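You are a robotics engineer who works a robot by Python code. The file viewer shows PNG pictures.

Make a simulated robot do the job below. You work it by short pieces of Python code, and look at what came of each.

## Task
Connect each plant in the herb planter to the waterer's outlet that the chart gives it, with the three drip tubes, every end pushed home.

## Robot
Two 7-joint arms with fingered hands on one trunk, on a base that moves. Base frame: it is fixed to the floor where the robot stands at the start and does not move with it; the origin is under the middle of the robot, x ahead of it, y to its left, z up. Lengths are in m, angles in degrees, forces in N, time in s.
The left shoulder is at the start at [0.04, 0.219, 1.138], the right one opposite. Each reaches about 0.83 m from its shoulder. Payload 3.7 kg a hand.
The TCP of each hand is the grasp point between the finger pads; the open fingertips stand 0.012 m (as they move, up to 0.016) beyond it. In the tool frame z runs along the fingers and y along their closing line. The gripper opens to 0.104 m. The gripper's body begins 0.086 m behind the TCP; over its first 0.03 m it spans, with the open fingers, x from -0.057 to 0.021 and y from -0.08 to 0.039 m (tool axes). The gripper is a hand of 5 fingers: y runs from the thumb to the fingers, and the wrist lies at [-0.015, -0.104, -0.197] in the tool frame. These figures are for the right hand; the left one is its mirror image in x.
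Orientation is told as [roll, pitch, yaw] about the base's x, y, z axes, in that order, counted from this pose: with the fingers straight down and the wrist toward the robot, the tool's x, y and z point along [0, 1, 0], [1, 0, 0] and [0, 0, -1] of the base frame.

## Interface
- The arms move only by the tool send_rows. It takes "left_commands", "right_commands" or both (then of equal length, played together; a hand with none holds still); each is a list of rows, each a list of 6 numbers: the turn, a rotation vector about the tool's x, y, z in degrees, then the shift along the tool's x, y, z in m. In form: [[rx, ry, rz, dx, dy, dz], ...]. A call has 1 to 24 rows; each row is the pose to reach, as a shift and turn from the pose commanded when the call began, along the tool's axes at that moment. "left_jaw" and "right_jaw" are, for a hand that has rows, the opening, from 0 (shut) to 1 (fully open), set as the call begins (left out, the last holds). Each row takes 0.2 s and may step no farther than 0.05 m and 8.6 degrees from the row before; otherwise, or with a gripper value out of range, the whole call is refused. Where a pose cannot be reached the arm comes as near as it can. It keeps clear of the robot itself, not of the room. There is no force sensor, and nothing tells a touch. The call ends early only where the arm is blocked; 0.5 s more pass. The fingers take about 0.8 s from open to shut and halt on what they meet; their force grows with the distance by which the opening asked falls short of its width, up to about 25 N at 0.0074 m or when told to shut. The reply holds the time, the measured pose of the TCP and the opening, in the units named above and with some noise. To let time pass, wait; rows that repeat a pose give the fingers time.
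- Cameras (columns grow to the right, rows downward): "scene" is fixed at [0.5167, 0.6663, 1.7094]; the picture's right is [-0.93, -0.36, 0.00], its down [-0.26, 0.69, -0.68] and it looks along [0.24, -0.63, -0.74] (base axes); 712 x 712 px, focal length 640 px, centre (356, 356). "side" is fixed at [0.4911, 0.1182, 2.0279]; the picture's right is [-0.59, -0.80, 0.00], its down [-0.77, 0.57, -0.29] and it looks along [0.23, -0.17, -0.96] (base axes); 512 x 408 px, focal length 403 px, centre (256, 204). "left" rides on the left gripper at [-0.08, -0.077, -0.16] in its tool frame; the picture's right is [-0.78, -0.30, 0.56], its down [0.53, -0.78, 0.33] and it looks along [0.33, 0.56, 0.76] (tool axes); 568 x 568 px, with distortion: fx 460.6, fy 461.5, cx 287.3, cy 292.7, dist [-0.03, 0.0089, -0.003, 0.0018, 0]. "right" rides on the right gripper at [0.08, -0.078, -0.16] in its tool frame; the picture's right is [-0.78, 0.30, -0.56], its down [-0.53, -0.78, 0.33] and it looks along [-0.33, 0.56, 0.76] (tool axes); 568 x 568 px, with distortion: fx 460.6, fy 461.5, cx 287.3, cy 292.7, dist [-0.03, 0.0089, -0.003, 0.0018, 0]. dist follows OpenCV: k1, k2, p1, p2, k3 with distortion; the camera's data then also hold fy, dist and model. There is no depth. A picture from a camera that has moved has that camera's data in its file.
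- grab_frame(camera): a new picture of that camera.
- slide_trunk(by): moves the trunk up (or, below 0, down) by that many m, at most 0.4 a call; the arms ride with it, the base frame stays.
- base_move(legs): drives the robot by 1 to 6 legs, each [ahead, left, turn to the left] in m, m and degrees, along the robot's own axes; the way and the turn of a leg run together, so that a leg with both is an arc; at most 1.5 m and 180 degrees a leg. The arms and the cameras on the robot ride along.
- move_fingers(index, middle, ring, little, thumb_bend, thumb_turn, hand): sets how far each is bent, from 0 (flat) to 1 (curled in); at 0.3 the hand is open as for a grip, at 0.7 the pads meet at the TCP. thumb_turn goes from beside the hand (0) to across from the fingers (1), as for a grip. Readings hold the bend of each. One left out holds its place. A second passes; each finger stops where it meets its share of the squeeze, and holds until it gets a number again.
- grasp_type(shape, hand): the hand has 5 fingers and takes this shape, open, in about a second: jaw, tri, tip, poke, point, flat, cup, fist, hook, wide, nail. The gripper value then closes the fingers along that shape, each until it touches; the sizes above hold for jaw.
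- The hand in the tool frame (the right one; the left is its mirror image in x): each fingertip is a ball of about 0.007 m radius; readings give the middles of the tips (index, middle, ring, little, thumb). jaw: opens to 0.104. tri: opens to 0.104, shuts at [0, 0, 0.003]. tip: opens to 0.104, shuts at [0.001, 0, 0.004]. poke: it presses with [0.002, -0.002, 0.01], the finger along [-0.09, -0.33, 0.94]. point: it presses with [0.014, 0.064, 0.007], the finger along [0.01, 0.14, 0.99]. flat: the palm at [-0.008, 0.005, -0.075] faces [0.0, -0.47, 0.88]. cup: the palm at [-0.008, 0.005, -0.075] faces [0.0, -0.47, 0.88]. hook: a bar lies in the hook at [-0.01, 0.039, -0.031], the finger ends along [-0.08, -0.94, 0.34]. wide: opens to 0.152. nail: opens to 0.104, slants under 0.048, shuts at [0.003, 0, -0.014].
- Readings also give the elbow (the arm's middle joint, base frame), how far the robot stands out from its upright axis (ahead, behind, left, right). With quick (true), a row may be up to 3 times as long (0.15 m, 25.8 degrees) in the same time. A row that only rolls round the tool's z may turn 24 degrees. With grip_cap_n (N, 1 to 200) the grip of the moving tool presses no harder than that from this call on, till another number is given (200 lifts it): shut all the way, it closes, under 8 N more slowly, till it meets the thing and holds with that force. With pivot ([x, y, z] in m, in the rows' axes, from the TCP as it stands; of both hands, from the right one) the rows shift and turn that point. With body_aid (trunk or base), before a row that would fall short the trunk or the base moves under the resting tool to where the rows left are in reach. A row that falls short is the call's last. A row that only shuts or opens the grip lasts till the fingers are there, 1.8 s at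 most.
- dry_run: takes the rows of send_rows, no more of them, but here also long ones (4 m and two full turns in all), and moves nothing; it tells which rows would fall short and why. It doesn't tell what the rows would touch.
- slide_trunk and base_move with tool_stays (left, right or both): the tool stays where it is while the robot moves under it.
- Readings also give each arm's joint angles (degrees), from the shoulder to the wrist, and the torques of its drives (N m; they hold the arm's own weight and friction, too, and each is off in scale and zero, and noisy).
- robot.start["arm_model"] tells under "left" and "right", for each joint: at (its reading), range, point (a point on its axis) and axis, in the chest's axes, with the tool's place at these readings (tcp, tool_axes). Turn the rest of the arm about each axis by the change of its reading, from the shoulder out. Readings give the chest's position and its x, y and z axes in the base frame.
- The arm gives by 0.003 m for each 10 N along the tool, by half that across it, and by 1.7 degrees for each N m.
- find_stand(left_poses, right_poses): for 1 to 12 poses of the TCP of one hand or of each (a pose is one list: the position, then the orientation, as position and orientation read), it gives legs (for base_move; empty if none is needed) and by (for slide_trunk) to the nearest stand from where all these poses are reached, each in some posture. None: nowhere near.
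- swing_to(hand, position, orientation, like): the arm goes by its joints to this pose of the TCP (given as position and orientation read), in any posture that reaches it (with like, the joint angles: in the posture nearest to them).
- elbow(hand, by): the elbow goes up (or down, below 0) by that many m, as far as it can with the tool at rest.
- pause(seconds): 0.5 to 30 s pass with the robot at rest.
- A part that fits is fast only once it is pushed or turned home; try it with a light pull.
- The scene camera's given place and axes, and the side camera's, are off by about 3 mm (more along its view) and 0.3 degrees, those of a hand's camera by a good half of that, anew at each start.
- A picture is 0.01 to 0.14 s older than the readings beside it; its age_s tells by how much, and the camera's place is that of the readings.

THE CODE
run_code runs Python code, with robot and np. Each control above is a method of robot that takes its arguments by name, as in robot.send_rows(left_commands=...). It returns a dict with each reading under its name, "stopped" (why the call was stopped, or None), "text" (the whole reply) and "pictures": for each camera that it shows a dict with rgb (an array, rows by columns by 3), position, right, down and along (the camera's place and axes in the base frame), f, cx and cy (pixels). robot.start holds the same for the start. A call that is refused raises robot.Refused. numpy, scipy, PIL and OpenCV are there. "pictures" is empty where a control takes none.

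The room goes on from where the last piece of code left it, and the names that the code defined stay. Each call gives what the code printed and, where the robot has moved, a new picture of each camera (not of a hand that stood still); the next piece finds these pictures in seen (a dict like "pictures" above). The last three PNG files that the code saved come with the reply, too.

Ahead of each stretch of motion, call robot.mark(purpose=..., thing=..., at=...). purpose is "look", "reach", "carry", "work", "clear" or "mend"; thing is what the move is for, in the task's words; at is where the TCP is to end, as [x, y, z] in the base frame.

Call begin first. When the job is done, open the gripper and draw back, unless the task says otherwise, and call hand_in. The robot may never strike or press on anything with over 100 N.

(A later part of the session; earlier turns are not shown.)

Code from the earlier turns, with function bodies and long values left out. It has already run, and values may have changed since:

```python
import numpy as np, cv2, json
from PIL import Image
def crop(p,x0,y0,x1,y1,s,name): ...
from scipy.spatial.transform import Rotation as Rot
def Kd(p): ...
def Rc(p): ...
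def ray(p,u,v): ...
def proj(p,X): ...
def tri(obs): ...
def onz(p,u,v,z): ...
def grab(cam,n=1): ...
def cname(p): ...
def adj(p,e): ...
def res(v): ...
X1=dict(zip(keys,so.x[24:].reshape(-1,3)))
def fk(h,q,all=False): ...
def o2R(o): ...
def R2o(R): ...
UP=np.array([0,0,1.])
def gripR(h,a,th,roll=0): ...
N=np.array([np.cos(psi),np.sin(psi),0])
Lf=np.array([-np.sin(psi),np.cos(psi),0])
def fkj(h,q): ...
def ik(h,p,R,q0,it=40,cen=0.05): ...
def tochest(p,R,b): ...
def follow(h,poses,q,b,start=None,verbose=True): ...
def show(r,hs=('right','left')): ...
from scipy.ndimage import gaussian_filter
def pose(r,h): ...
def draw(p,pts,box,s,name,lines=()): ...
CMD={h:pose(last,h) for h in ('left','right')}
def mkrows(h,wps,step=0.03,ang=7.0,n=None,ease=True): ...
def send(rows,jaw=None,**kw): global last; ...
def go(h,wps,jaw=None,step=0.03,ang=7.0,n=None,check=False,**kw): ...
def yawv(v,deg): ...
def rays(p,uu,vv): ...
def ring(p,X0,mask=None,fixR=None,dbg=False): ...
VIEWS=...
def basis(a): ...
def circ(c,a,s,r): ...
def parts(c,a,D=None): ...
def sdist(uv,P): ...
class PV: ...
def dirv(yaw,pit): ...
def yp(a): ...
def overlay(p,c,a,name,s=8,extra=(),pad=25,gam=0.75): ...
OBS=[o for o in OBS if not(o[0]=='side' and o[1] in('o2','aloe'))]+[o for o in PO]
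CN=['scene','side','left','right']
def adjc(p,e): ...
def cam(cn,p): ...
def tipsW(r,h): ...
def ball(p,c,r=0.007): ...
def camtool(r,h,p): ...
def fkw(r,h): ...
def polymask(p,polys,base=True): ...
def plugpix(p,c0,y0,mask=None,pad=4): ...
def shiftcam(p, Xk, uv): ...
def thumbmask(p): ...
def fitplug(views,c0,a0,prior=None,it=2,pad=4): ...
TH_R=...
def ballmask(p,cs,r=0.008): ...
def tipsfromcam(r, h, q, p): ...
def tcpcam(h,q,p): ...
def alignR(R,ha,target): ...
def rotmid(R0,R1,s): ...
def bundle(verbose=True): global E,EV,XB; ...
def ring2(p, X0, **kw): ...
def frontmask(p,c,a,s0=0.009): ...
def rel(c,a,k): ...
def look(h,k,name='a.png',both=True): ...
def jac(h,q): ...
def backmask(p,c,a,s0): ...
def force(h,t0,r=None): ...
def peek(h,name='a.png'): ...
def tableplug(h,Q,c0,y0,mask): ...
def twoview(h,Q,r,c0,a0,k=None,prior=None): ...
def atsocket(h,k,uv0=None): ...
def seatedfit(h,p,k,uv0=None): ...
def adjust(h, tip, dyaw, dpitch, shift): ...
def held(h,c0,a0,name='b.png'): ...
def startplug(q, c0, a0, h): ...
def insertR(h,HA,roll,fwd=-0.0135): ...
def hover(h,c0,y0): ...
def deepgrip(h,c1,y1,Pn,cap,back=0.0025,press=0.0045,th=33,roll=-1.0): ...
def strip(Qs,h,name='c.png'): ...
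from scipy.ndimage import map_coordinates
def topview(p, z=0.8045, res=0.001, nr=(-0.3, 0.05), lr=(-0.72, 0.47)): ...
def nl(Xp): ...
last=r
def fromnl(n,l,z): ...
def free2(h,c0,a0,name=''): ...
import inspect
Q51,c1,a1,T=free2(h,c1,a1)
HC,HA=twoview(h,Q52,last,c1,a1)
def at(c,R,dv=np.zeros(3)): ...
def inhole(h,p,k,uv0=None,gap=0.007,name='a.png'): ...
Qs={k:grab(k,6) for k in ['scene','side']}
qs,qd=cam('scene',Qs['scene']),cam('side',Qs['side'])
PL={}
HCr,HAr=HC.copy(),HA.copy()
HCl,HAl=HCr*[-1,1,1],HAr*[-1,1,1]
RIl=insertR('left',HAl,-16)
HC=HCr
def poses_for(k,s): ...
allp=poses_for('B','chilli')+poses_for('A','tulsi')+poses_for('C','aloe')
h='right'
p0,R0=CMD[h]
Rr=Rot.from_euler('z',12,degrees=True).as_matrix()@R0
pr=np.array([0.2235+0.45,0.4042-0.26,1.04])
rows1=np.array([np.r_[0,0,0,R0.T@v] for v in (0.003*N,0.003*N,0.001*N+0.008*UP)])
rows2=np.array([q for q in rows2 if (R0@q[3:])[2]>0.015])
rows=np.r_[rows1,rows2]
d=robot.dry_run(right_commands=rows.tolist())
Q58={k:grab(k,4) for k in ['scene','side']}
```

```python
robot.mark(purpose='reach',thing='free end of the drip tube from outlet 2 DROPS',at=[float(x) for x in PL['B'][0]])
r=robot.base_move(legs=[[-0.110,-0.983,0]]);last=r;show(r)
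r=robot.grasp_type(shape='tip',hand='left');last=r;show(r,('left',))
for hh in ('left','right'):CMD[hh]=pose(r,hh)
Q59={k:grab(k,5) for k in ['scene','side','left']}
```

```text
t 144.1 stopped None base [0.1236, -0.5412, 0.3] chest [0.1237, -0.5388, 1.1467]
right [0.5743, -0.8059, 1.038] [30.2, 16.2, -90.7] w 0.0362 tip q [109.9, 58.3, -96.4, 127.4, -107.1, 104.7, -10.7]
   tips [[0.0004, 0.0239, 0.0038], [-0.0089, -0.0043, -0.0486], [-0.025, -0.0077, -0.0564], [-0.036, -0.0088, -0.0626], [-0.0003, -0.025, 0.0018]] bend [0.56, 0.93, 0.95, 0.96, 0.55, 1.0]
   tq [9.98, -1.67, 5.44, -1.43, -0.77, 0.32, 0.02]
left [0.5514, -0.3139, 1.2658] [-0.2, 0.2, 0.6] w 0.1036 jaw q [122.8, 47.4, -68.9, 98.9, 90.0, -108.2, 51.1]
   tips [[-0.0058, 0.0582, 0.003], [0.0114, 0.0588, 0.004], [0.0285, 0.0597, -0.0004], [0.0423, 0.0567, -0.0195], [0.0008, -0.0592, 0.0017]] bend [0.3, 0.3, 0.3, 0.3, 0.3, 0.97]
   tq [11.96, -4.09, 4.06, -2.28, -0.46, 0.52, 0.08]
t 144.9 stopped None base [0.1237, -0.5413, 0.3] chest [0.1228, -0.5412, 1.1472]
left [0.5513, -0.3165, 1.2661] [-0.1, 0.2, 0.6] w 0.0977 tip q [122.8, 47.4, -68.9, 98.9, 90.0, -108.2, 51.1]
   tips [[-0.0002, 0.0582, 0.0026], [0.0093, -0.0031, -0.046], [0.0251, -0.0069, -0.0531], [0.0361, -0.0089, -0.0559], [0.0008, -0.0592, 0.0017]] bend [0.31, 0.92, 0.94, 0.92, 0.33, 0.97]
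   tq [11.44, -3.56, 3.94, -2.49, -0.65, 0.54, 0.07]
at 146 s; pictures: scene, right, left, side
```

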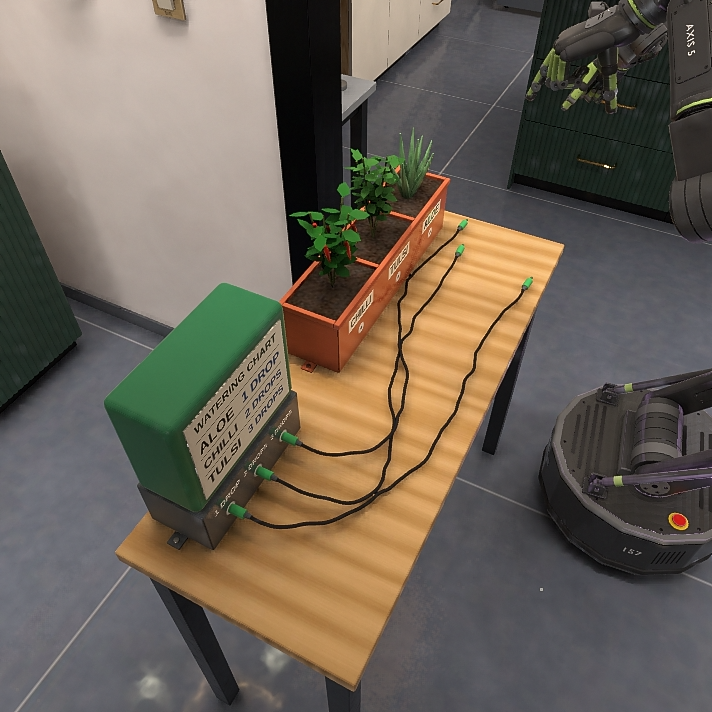

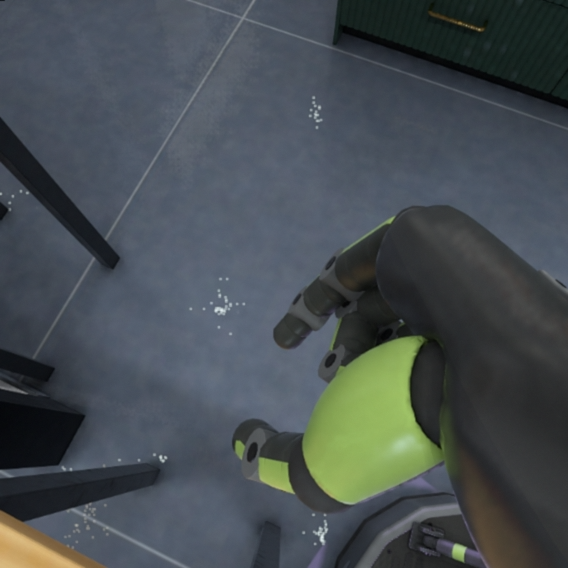

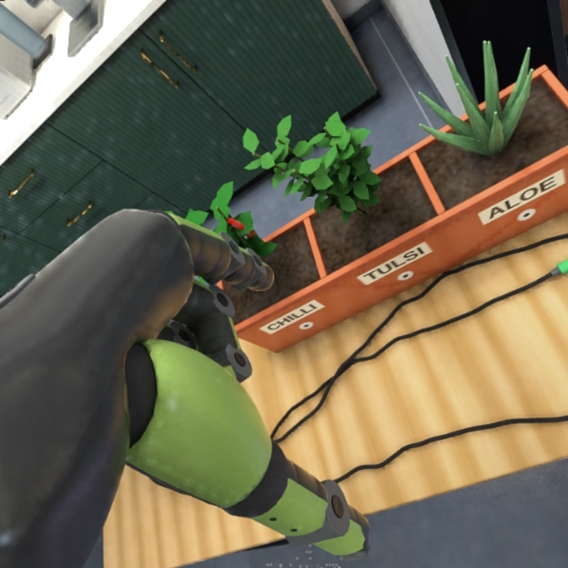

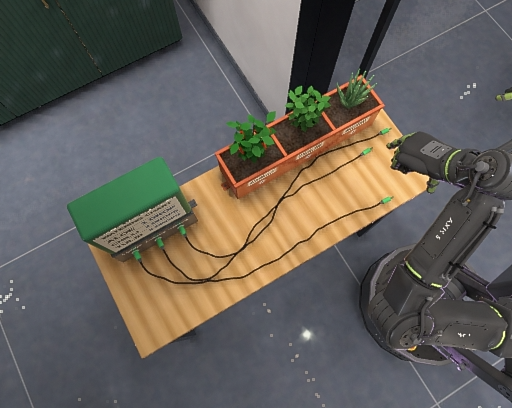

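```python
TH_L=[(574.6-x,y) for x,y in TH_R]
p=Q59['left'];VIEWS['l59']=('left',p)
for k in ['chilli','tulsi','aloe']:
    uv=ring2(cam('left',p),XB[k],dbg=True);OBS.append(('l59',k,uv));print(k,uv,proj(cam('left',p),XB[k]))
p=Q58['right'];VIEWS['r58']=('right',p)
uv=ring2(cam('right',p),XB['chilli'],dbg=True);OBS.append(('r58','chilli',uv))
bundle()
crop(Q59['scene'],330,310,470,530,5,'a.png');crop(Q59['side'],150,170,310,300,7,'b.png')
Image.fromarray(np.vstack([topview(cam(k,Q59[k]))[0] for k in ['side','scene']])).save('c.png')
```

```text
ring [-0.91  1.85 11.16  3.7 ] 0.54 rms 5.1
   ring [ 0.   -0.   11.18  3.71] 0.54 rms 5.1
chilli [306.3055 325.6925] [[306.4438 326.2612]]
   ring [-0.64  1.85 11.23  3.55] 0.59 rms 7.0
   ring [-0.    0.   11.26  3.56] 0.59 rms 7.0
tulsi [405.4496 275.8941] [[405.5049 276.5721]]
   ring [-0.36  1.62 11.18  3.38] 0.63 rms 6.7
   ring [ 0.    0.   11.2   3.38] 0.63 rms 6.7
aloe [526.5589 214.8328] [[526.4704 215.5624]]
   ring [ 0.78  1.59 11.14  3.5 ] 0.66 rms 5.9
   ring [-0.   -0.   11.18  3.51] 0.67 rms 5.9
scene o1(0.0,-0.0) o2(-0.0,-0.0) o3(-0.0,0.0) chilli(0.0,-0.0) tulsi(-0.0,-0.1) aloe(-0.0,0.1) AL(-0.1,-0.0) BL(-0.2,0.4) CL(0.0,-0.1) AR(0.0,-0.1) BR(0.1,-0.3) CR(0.0,-0.2) 
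side o1(0.1,-0.1) o3(-0.0,-0.1) chilli(0.1,-0.1) tulsi(0.0,-0.1) AL(-0.1,0.1) BL(-0.1,0.1) CL(0.1,0.1) AR(-0.1,0.0) BR(0.0,0.0) CR(-0.1,0.1) 
l0 o1(0.1,0.0) o2(0.0,0.0) o3(-0.0,-0.0) AL(-0.2,-0.1) BL(-0.4,0.0) CL(-0.2,-0.0) [-0.03 -0.11 -0.04  0.53  0.02  0.5 ]
r0 chilli(-0.0,-0.0) tulsi(-0.0,0.0) aloe(0.1,0.0) BR(-0.1,-0.1) [ 0.05 -0.26 -0.19  1.12  0.31  0.01]
r1 o1(0.0,0.0) o2(-0.0,-0.0) o3(-0.0,-0.0) AL(-0.0,-0.2) [-0.08 -0.02  0.08  0.03 -0.2   0.3 ]
r2 o1(-0.0,-0.0) AL(-0.0,0.0) BL(-0.0,-0.1) [-0.47 -0.3   0.03  0.41 -0.6   0.33]
r3 o1(-0.0,-0.0) AL(0.1,0.1) BL(0.2,0.2) [ 0.33  0.27  0.06 -0.1   0.27 -1.44]
r8 o3(0.0,-0.0) [ 0.02 -0.15  0.03  0.17  0.03  0.04]
r5 o1(0.0,0.0) [ 0.16  0.21  0.02 -0.21  0.17  0.03]
l59 chilli(0.0,-0.0) tulsi(0.0,0.0) aloe(-0.0,-0.0) [ 0.02  0.11  0.07 -0.43  0.07 -0.03]
r58 chilli(0.0,0.0) [ 0.08  0.08  0.05 -0.25  0.23  0.07]
scene [-0.49 -0.77 -4.24] [ 0.179  0.003 -0.004] sd [1.64 1.67 1.58]
side [ 0.53 -0.13  0.  ] [ 0.004  0.037 -0.02 ] sd [1.84 1.82 1.92]
left [-0.01  0.    0.35] [0.01  0.01  0.051] sd [0.93 0.92 1.25]
right [ 0.42 -0.58  0.98] [ 0.151  0.024 -0.048] sd [0.59 0.72 1.13]
AL [0.8316 0.2836 0.8092] [0.71 0.52 1.4 ]
AR [ 0.7388 -0.5639  0.8092] [1.31 1.7  1.41]
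BL [0.762  0.3659 0.8093] [0.64 0.64 1.38]
BR [ 0.7125 -0.4864  0.8091] [1.12 1.16 1.4 ]
CL [0.6384 0.3241 0.8091] [0.71 0.69 1.39]
CR [ 0.5474 -0.5239  0.8092] [1.23 1.67 1.41]
aloe [ 0.7826 -0.4889  0.8479] [0.94 0.89 1.35]
chilli [ 0.8198 -0.1509  0.8479] [0.71 0.75 1.34]
o1 [0.8674 0.2812 0.847 ] [0.67 0.5  1.26]
o2 [0.8592 0.2066 0.847 ] [0.63 0.49 1.26]
o3 [0.851  0.1321 0.847 ] [0.62 0.49 1.26]
tulsi [ 0.8012 -0.3199  0.8479] [0.8  0.8  1.34]
at 146 s; pictures: a.png, b.png, c.png
```

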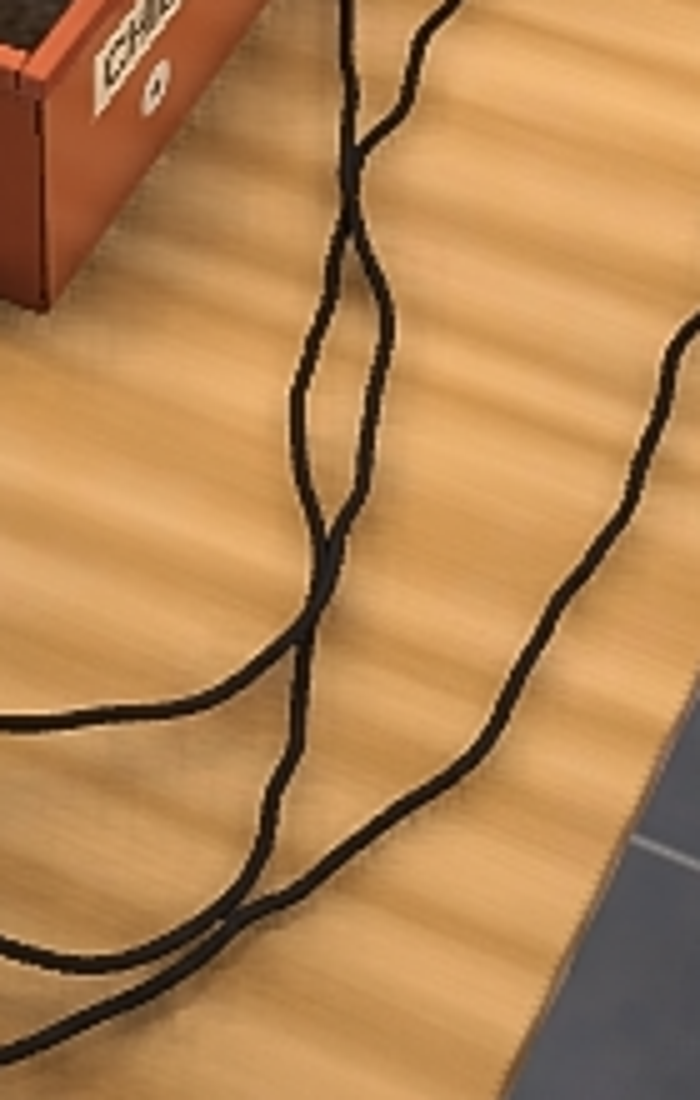

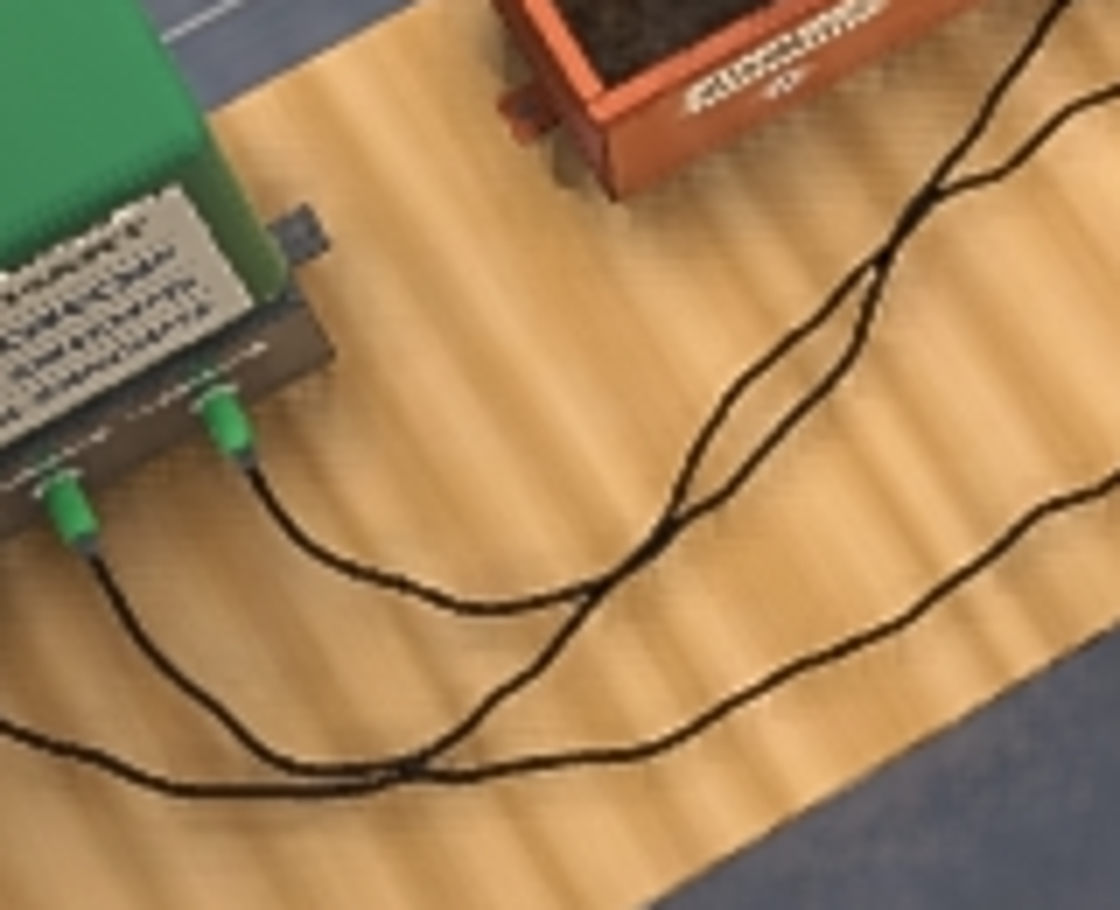

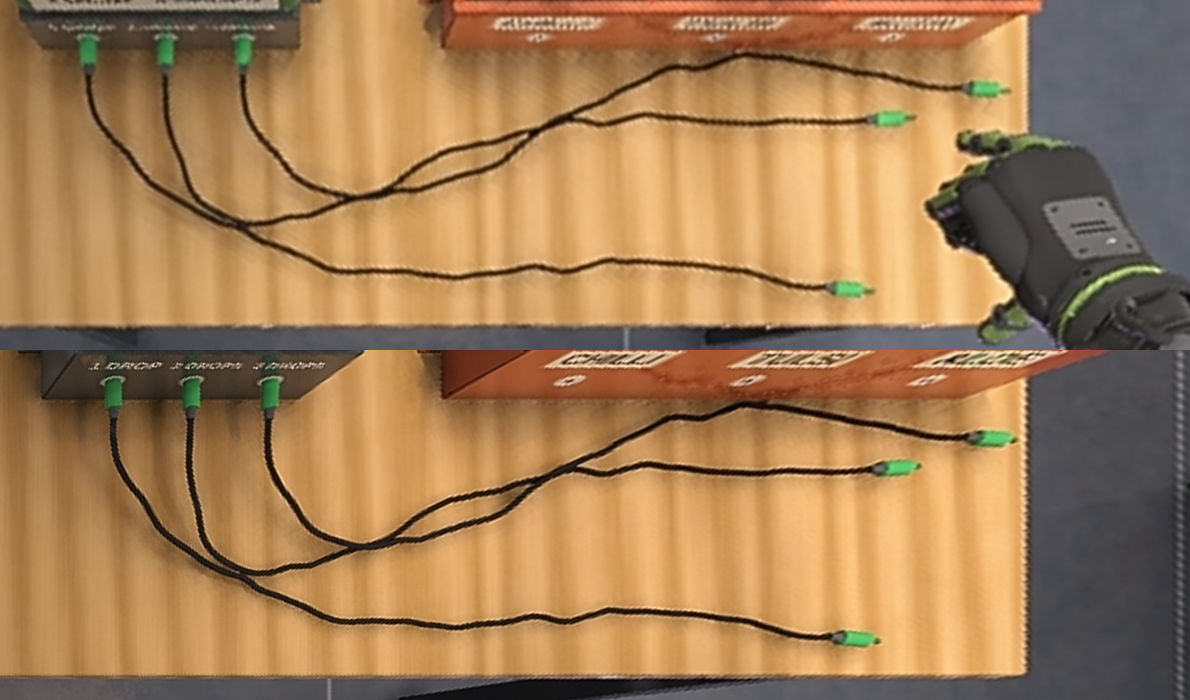

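```python
h='left'
c0,a0=PL['B'];y0=yp(a0)[0]
TH=34.5
Rp=gripR(h,dirv(y0-1,0),TH,1)
ph=c0-0.0025*dirv(y0,0)+0.022*UP-Rp@np.array([-0.001,-0.0012,0.0036])
p0,R0=CMD[h]
W=[(ph+0.10*UP-0.035*N+0.03*Lf,rotmid(R0,Rp,0.95)),(ph,Rp)]
rows=mkrows(h,W,0.04,7);print(len(rows))
d=robot.dry_run(left_commands=rows.tolist());print(d['text'])
def dr(W):
    p0,R0=CMD[h]
    rows=[np.r_[np.degrees(Rot.from_matrix(R0.T@R).as_rotvec()),R0.T@(p-p0)].tolist() for p,R in W]
    d=robot.dry_run(**{h+'_commands':rows});print(d['text'],{k:v for k,v in d.items() if k not in last and k not in('text','pictures')})
dr(W+[(XB['tulsi']-0.07*N+0.04*UP,RIl),(XB['chilli']-0.06*N,RIl),(XB['chilli']-0.005*N,RIl)])
```

```text
16
every row is in reach
left fingertips at the last pose, as now bent (base frame): [[0.77, -0.495, 0.835], [0.711, -0.455, 0.869], [0.708, -0.437, 0.866], [0.707, -0.425, 0.865], [0.652, -0.486, 0.833]]
every row is in reach
left fingertips at the last pose, as now bent (base frame): [[0.818, -0.094, 0.832], [0.783, -0.14, 0.885], [0.765, -0.144, 0.885], [0.752, -0.145, 0.885], [0.812, -0.207, 0.864]] {'every row is in reach': '', 'left fingertips at the last pose, as now bent (base frame)': [[0.818, -0.094, 0.832], [0.783, -0.14, 0.885], [0.765, -0.144, 0.885], [0.752, -0.145, 0.885], [0.812, -0.207, 0.864]]}
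at 148 s; pictures: scene, side
```

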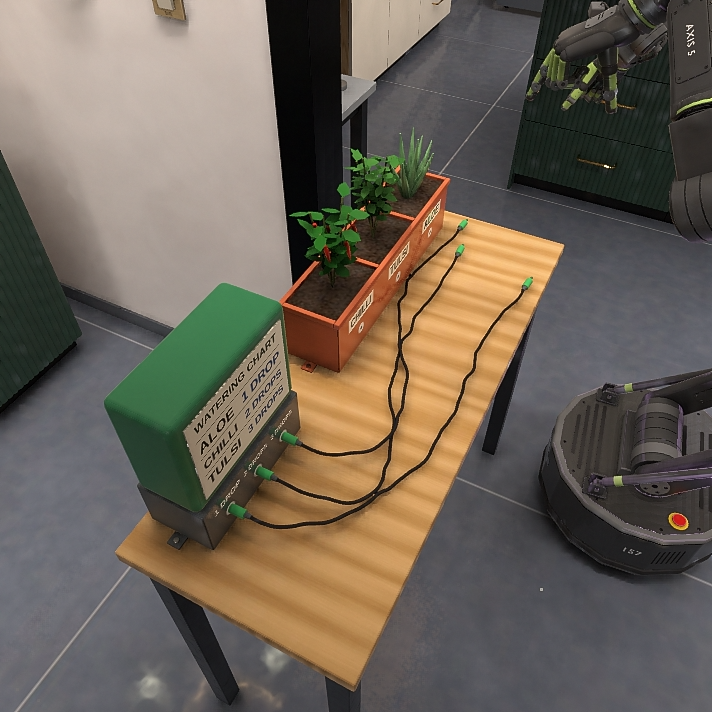

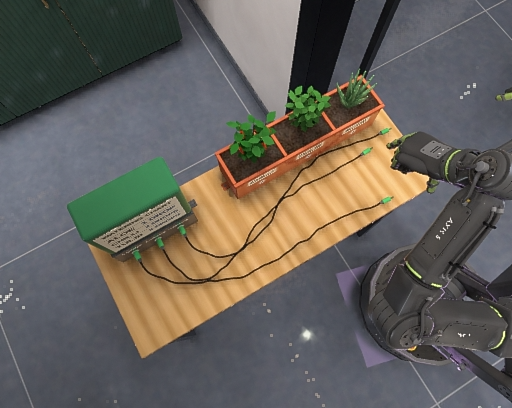

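```python
TH=34
Rp=gripR(h,dirv(y0-1,0),TH,1)
ph=c0-0.0025*dirv(y0,0)+0.022*UP-Rp@np.array([-0.001,-0.0012,0.0036])
p0,R0=CMD[h]
W=[(ph+0.10*UP-0.035*N+0.03*Lf,rotmid(R0,Rp,0.95)),(ph,Rp)]
robot.mark(purpose='reach',thing='free end of the drip tube from outlet 2 DROPS',at=[float(x) for x in ph-0.022*UP])
r=go(h,W,jaw=0.25,step=0.04,ang=7)
Q60,c1,y1,Pn=hover(h,c0,y0)
Q60b,c2,a2,T=free2(h,c1,dirv(y1,0))
```

```text
left n 16 t 151.8 stopped None pos [ 0.7112 -0.4851  0.836 ] dev mm [-1.8  5.5  2.3] deg [-0.1   0.01 -0.06] w 0.0261
   q [66.4, 35.4, -83.1, 84.2, 59.7, -32.5, 62.9] tq [16.3, 0.88, 5.65, 1.88, -0.09, 0.91, -0.05] tips [-0.0004, 0.0188, 0.0032] [0.0003, -0.0211, 0.0038] chest [0.1239, -0.5408, 1.1472]
[ 0.7105 -0.4964  0.8093] -93.39012950777676 [ 0.7106 -0.487   0.8374]
plug [ 0.7116 -0.4971  0.8066] yaw -94.6 pitch 2.6 sd [0.16 0.09 0.38 0.23 0.53] tip [ 0.7095 -0.5235  0.8078]
[-0.0695 -0.416 ] tips [-6.6 17.1 29.1] [ -6.7 -22.8  27.4] [-0.0526 -0.4076] [-0.0925 -0.4088] 0.8353096937992609 0.8336338125997347
at 152 s; pictures: scene, left, side, a.png, b.png
```

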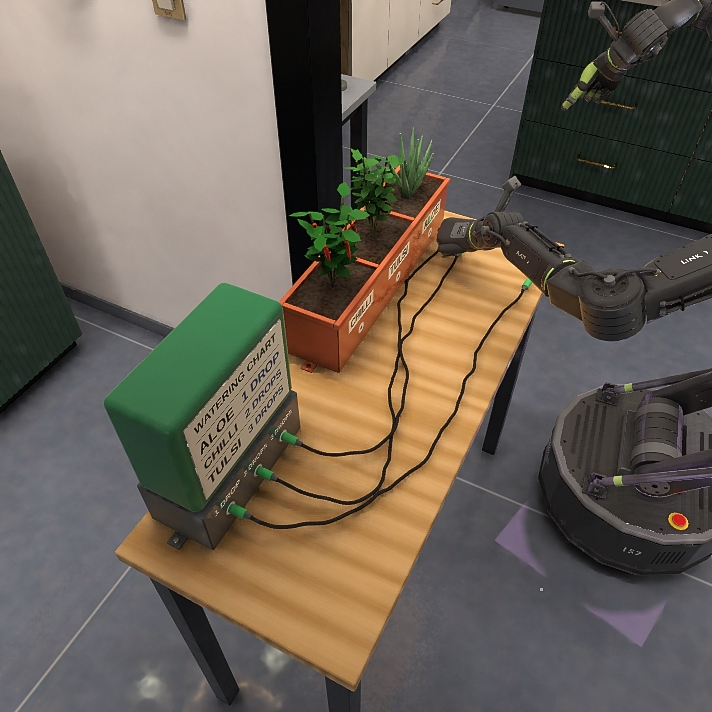

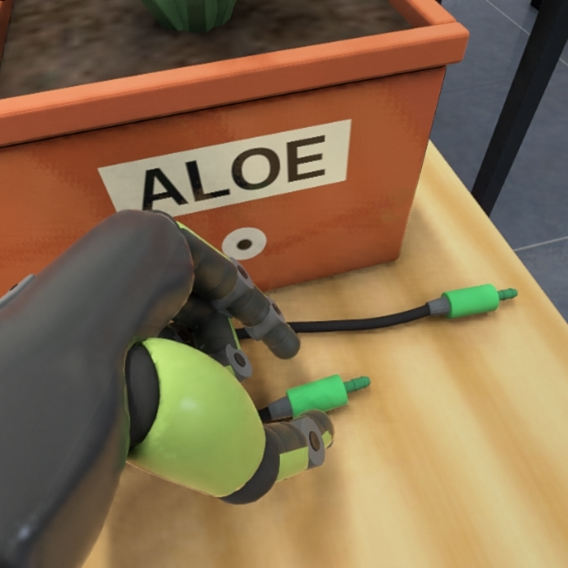

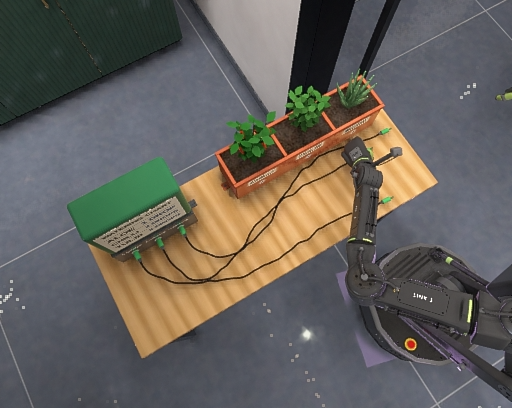

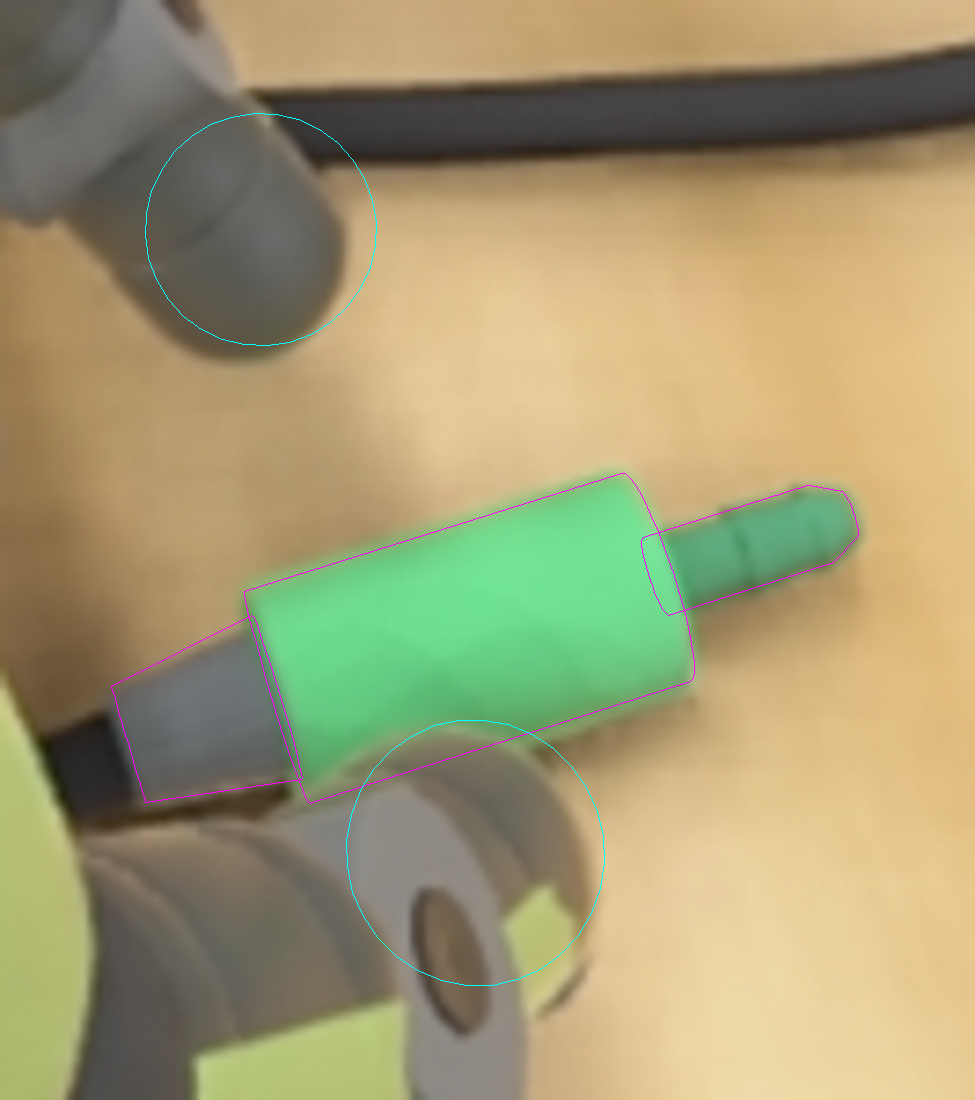

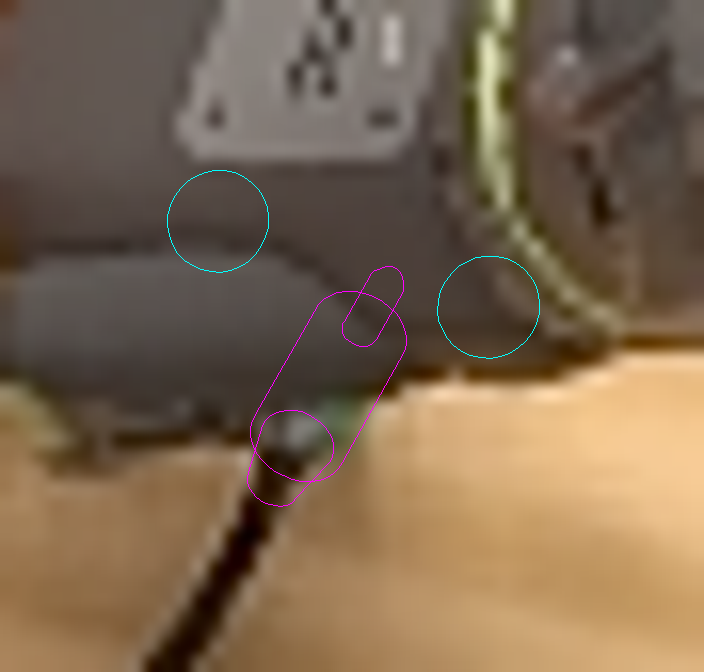

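```python
pl,pr_=Q60b['left'],Q51['right']
# map the right picture into the left camera's nominal geometry (mirror, incl. distortion)
K,d=Kd(pl)
uu,vv=np.meshgrid(np.arange(568)+0.5,np.arange(568)+0.5)
nn=cv2.undistortPoints(np.c_[uu.ravel(),vv.ravel()][:,None,:],K,d)[:,0]
uv=cv2.projectPoints(np.c_[-nn[:,0],nn[:,1],np.ones(len(nn))],np.zeros(3),np.zeros(3),K,d)[0][:,0].reshape(568,568,2).astype(np.float32)-0.5
M=cv2.remap(pr_['rgb'],uv[...,0],uv[...,1],cv2.INTER_CUBIC)
g=lambda I:(255*(I/255.)**0.6).astype(np.uint8)
Image.fromarray(np.hstack([g(pl['rgb'])[190:540,0:360],g(M)[190:540,0:360]])).resize((720*2,350*2),Image.LANCZOS).save('a.png')
def edges(I):
    G=gaussian_filter(np.log(I.astype(float)+20),(0.8,0.8,0));e=np.sqrt((np.gradient(G,axis=0)**2+np.gradient(G,axis=1)**2).sum(2));return np.clip(e/0.15,0,1)
e1,e2=edges(pl['rgb']),edges(M)
Image.fromarray((np.dstack([e1,e2,e2])*255).astype(np.uint8)[190:540,0:360]).resize((1080,1050),Image.LANCZOS).save('b.png')
print(Q51['right']['r']['right_fingertips'],pl['r']['left_fingertips'])
print(np.mean([robot.grab_frame(camera='left')['left_fingertips'] for i in range(6)],0))
```

```text
Traceback (most recent call last):
  File "code94", line 14, in <module>
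    print(Q51['right']['r']['right_fingertips'],pl['r']['left_fingertips'])
          ~~~~~~~~~~~~~~~~~^^^^^^^^^^^^^^^^^^^^
KeyError: 'right_fingertips'
at 152 s; pictures: a.png, b.png
```

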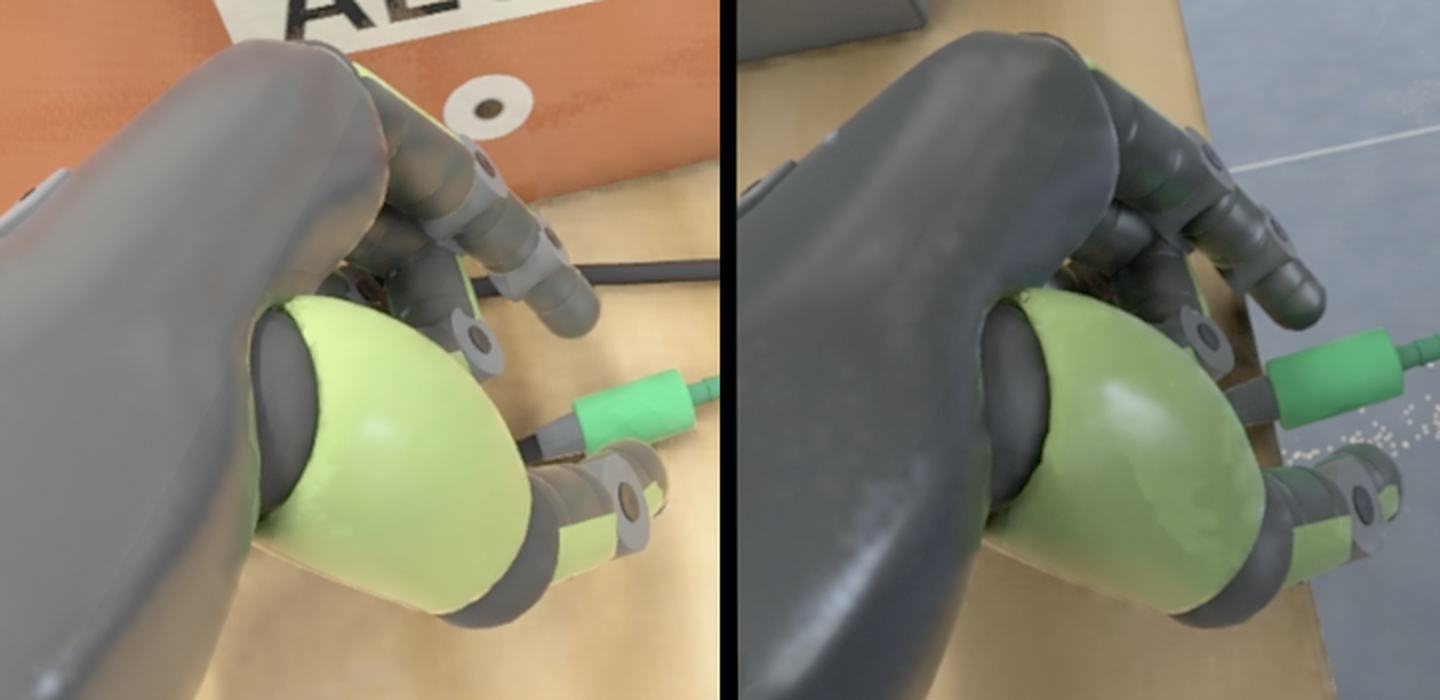

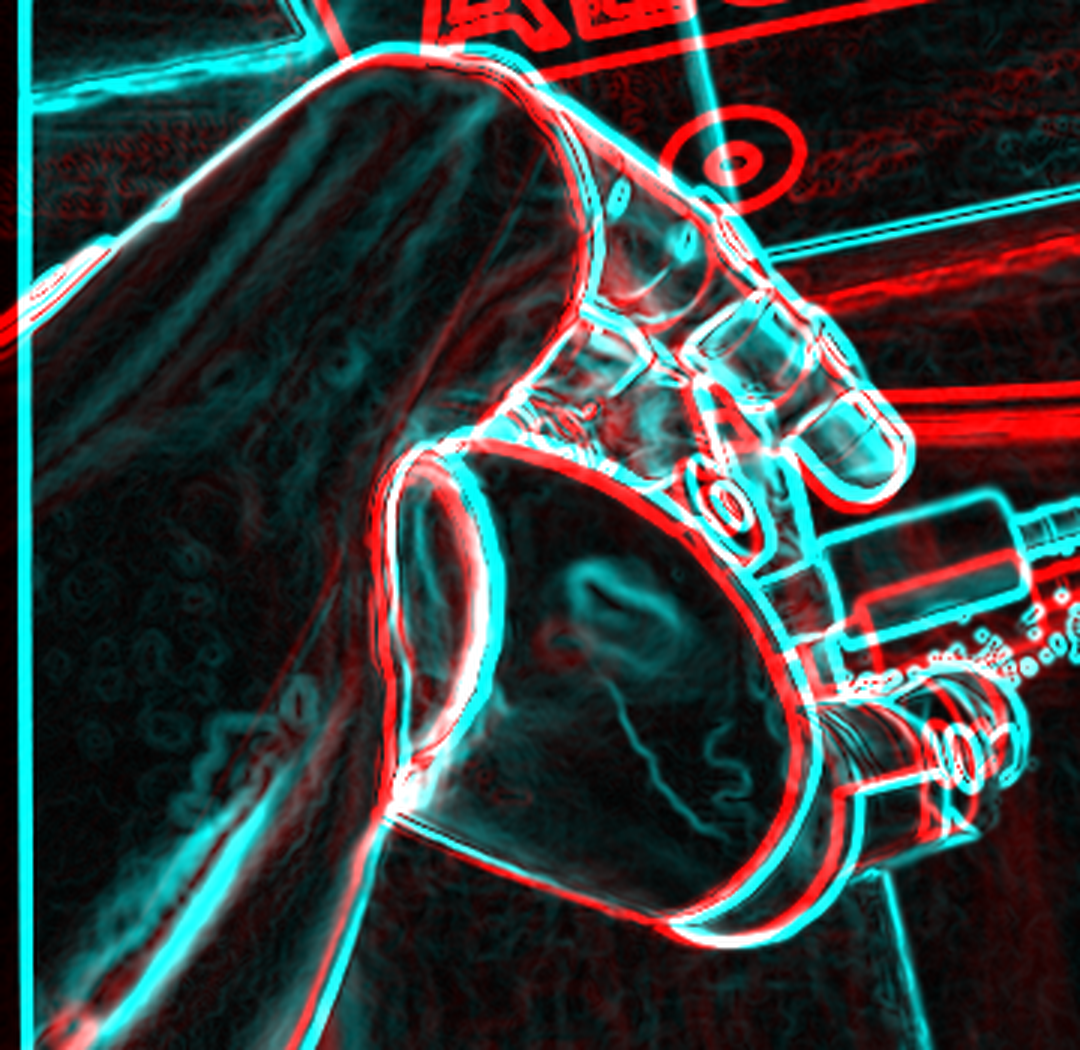

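```python
from scipy.ndimage import shift as ndshift
def patchshift(box,rng=8):
    x0,y0,x1,y1=box;A=e1[y0:y1,x0:x1];best=[]
    for dx in np.arange(-rng,rng+.1,0.5):
        for dy in np.arange(-rng,rng+.1,0.5):
            yy,xx=np.mgrid[y0:y1,x0:x1];Bm=map_coordinates(e2,[yy-dy,xx-dx],order=1)
            best.append((np.corrcoef(A.ravel(),Bm.ravel())[0,1],dx,dy))
    return max(best)
print(patchshift((95,200,200,300)),patchshift((12,255,45,300)),patchshift((90,470,130,540)))
src=inspect.getsource(bundle).replace("def bundle(","def bundle2(").replace("        return np.concatenate(r)\n    x0","        r.append(EXTRA(E))\n        return np.concatenate(r)\n    x0")
exec(src)
p0_=dict(pl);p0_.update(position=np.zeros(3),right=np.array([1.,0,0]),down=np.array([0,1.,0]),along=np.array([0,0,1.]))
def EXTRA(E):
    out=[]
    er=E['right']*[-1,1,1,1,-1,-1]
    for (u,v,dep),sh,sg in [((165,230,0.125),(-4.0,4.2),(0.4,0.4)),((110,500,0.085),(-5.0,4),(1.0,50))]:
        o,rr=ray(p0_,u,v);X=rr*dep
        out.append((proj(adjc(p0_,E['left']),X)[0]-proj(adjc(p0_,er),X)[0]-sh)/sg)
    return np.concatenate(out)
VIEWS['l60']=('left',pl)
uv=ring2(cam('left',pl),XB['aloe'],dbg=True);OBS.append(('l60','aloe',uv))
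X1['A2']=PL['A'][0];X1['B2']=PL['B'][0]
for k in 'AB':
    for v,cn,p in [('scene','scene',Q59['scene']),('side','side',Q59['side']),('l60','left',pl)]:
        q=cam(cn,p);m=None
        if cn=='left' and k=='B':m=ballmask(q,[T[4]],0.0095)
        cs=PL[k][0] if cn!='left' else startplug(q,PL[k][0],PL[k][1],'left')
        uv,c,y=plugpix(q,cs,yp(PL[k][1])[0],mask=m);OBS.append((v,k+'2',uv));print(k,v,c,y)
bundle2();print(EXTRA(E))
```

```text
(np.float64(0.6421590980880243), np.float64(-4.5), np.float64(3.5)) (np.float64(0.8840137216128715), np.float64(-6.5), np.float64(4.5)) (np.float64(0.8106478666867013), np.float64(-4.5), np.float64(-1.5))
   ring [ 0.22 -2.62 11.23  3.71] 0.74 rms 12.8
   ring [ 0.   -0.   11.14  3.68] 0.74 rms 13.0
A scene [ 0.7311 -0.5945  0.8085] -99.72342078497776
A side [ 0.7309 -0.594   0.8085] -99.85984063273897
A l60 [ 0.7298 -0.594   0.8085] -100.2104341002171
B scene [ 0.7117 -0.4965  0.8093] -92.77281546929083
B side [ 0.7118 -0.4962  0.8093] -94.10523462613303
B l60 [ 0.7105 -0.4964  0.8093] -93.40840940593053
scene o1(0.0,-0.0) o2(-0.0,-0.0) o3(-0.0,0.0) chilli(0.0,-0.0) tulsi(-0.0,-0.0) aloe(0.0,0.2) AL(-0.1,-0.0) BL(-0.2,0.4) CL(0.0,-0.1) AR(0.0,-0.1) BR(0.1,-0.2) CR(0.0,-0.2) A2(0.1,-0.2) B2(-0.1,-0.1) 
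side o1(0.1,-0.1) o3(-0.0,-0.1) chilli(0.1,-0.1) tulsi(-0.0,-0.0) AL(-0.1,0.1) BL(-0.1,0.1) CL(0.1,0.0) AR(-0.1,0.1) BR(-0.0,0.1) CR(-0.1,0.1) A2(0.1,-0.1) B2(0.0,-0.1) 
l0 o1(0.1,0.0) o2(0.0,0.0) o3(-0.0,-0.0) AL(-0.2,-0.1) BL(-0.4,0.1) CL(-0.1,0.1) [-0.05  0.04 -0.05 -0.08 -0.1   0.39]
r0 chilli(-0.0,-0.0) tulsi(-0.0,-0.0) aloe(0.1,0.0) BR(-0.1,-0.1) [ 0.04 -0.21 -0.18  0.87  0.29 -0.05]
r1 o1(0.1,0.0) o2(-0.0,-0.0) o3(-0.0,-0.0) AL(-0.0,-0.2) [-0.14 -0.01  0.1  -0.01 -0.39  0.31]
r2 o1(-0.0,0.0) AL(-0.0,0.0) BL(-0.0,-0.1) [-0.47 -0.28  0.03  0.39 -0.61  0.33]
r3 o1(-0.0,-0.0) AL(0.1,0.1) BL(0.2,0.2) [ 0.29  0.25  0.09 -0.07  0.25 -1.44]
r8 o3(-0.0,-0.0) [-0.03 -0.5   0.05  0.49 -0.02  0.12]
r5 o1(0.0,0.0) [ 0.12  0.19  0.02 -0.2   0.12  0.02]
l59 chilli(0.0,-0.0) tulsi(-0.0,0.0) aloe(-0.0,-0.0) [ 0.07  0.28  0.1  -1.02  0.25  0.18]
r58 chilli(0.0,-0.0) [ 0.09 -0.01  0.01  0.03  0.24  0.11]
l60 aloe(0.0,-0.0) A2(-0.0,0.0) B2(-0.0,0.0) [-0.11 -0.15 -0.03  0.16 -0.2   0.17]
scene [-0.72 -0.4  -3.98] [ 0.184  0.019 -0.013] sd [1.65 1.62 1.49]
side [ 0.47 -0.06 -0.28] [ 0.011  0.054 -0.029] sd [1.83 1.81 1.66]
left [ 0.53 -1.48  0.64] [-0.059  0.008  0.101] sd [0.52 0.63 1.15]
right [ 0.67 -0.07  1.43] [ 0.171  0.002 -0.032] sd [0.47 0.63 1.07]
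A2 [ 0.7311 -0.5951  0.8084] [0.84 1.05 1.34]
AL [0.8316 0.2835 0.8085] [0.69 0.46 1.32]
AR [ 0.7389 -0.5647  0.8084] [1.13 1.5  1.34]
B2 [ 0.7121 -0.4975  0.8085] [0.75 0.67 1.33]
BL [0.762  0.3659 0.8086] [0.62 0.6  1.31]
BR [ 0.7125 -0.4869  0.8084] [0.94 1.   1.33]
CL [0.6384 0.3239 0.8084] [0.7  0.64 1.32]
CR [ 0.5473 -0.5247  0.8084] [1.05 1.48 1.34]
aloe [ 0.7826 -0.4893  0.8472] [0.76 0.61 1.22]
chilli [ 0.8198 -0.1513  0.8472] [0.65 0.53 1.22]
o1 [0.8674 0.281  0.8463] [0.65 0.43 1.19]
o2 [0.8592 0.2065 0.8463] [0.61 0.42 1.19]
o3 [0.851  0.1319 0.8463] [0.6  0.43 1.19]
tulsi [ 0.8012 -0.3203  0.8472] [0.68 0.55 1.22]
[ 0.0267 -0.1397  0.069   0.0081]
at 152 s; pictures: none, as the robot has not moved
```

```python
ZP=0.8085
Q61,c1,y1,Pn=hover(h,np.array([0.7121,-0.4975,ZP]),-93.4)
q=cam(h,Q61[h]);T=tipsfromcam(last,h,q,Q61[h]);overlay(q,c1,dirv(y1,0),'a.png',extra=[ball(q,T[0]),ball(q,T[4])],pad=15)
aC=dirv(y1,0);RC=gripR(h,aC,TH,1.0)
tg=c1-0.0035*aC+0.0008*UP-RC@np.array([-0.0003,-0.0012,0.0036]);print((tg-Pn)*1000)
p0,R0=CMD[h];dl=tg-Pn;tq=np.array(last[h+'_joint torques'])
r=go(h,[(p0+dl*[1,1,0.5],RC),(p0+dl,RC)],n=4);force(h,tq)
Q62={h:grab(h,4)};q=cam(h,Q62[h]);T=tipsfromcam(last,h,q,Q62[h])
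m=ballmask(q,[T[4]],0.0095)
uv,c2,y2=plugpix(q,c1,y1,mask=m);B=np.array(basis(dirv(y2,0)));print(c2,y2,'tips',((B@(T[0]-c2))*1000).round(1),((B@(T[4]-c2))*1000).round(1))
overlay(q,c2,dirv(y2,0),'b.png',extra=[ball(q,T[0]),ball(q,T[4])],pad=15)
```

```text
[ 0.7119 -0.4976  0.8085] -93.53244636134927 [ 0.7106 -0.487   0.8374]
[  2.7339  -4.8572 -25.2253]
left n 4 t 152.9 stopped None pos [ 0.7149 -0.4935  0.8126] dev mm [-0.8  1.9  4.1] deg [-0.21 -0.09 -0.17] w 0.0263
   q [64.8, 33.0, -84.5, 80.8, 57.4, -29.8, 64.3] tq [14.44, 0.28, 4.34, 1.16, -0.2, 0.78, -0.15] tips [-0.0004, 0.0188, 0.0032] [-0.0006, -0.0208, 0.0035] chest [0.1235, -0.5407, 1.1476]
force n,l,up [ 3.4 -2.3 -5. ]
[ 0.7124 -0.4975  0.8085] -93.80067581814667 tips [-0.4 20.6  2.2] [ -0.1 -19.    1.3]
at 153 s; pictures: scene, left, side, a.png, b.png
```

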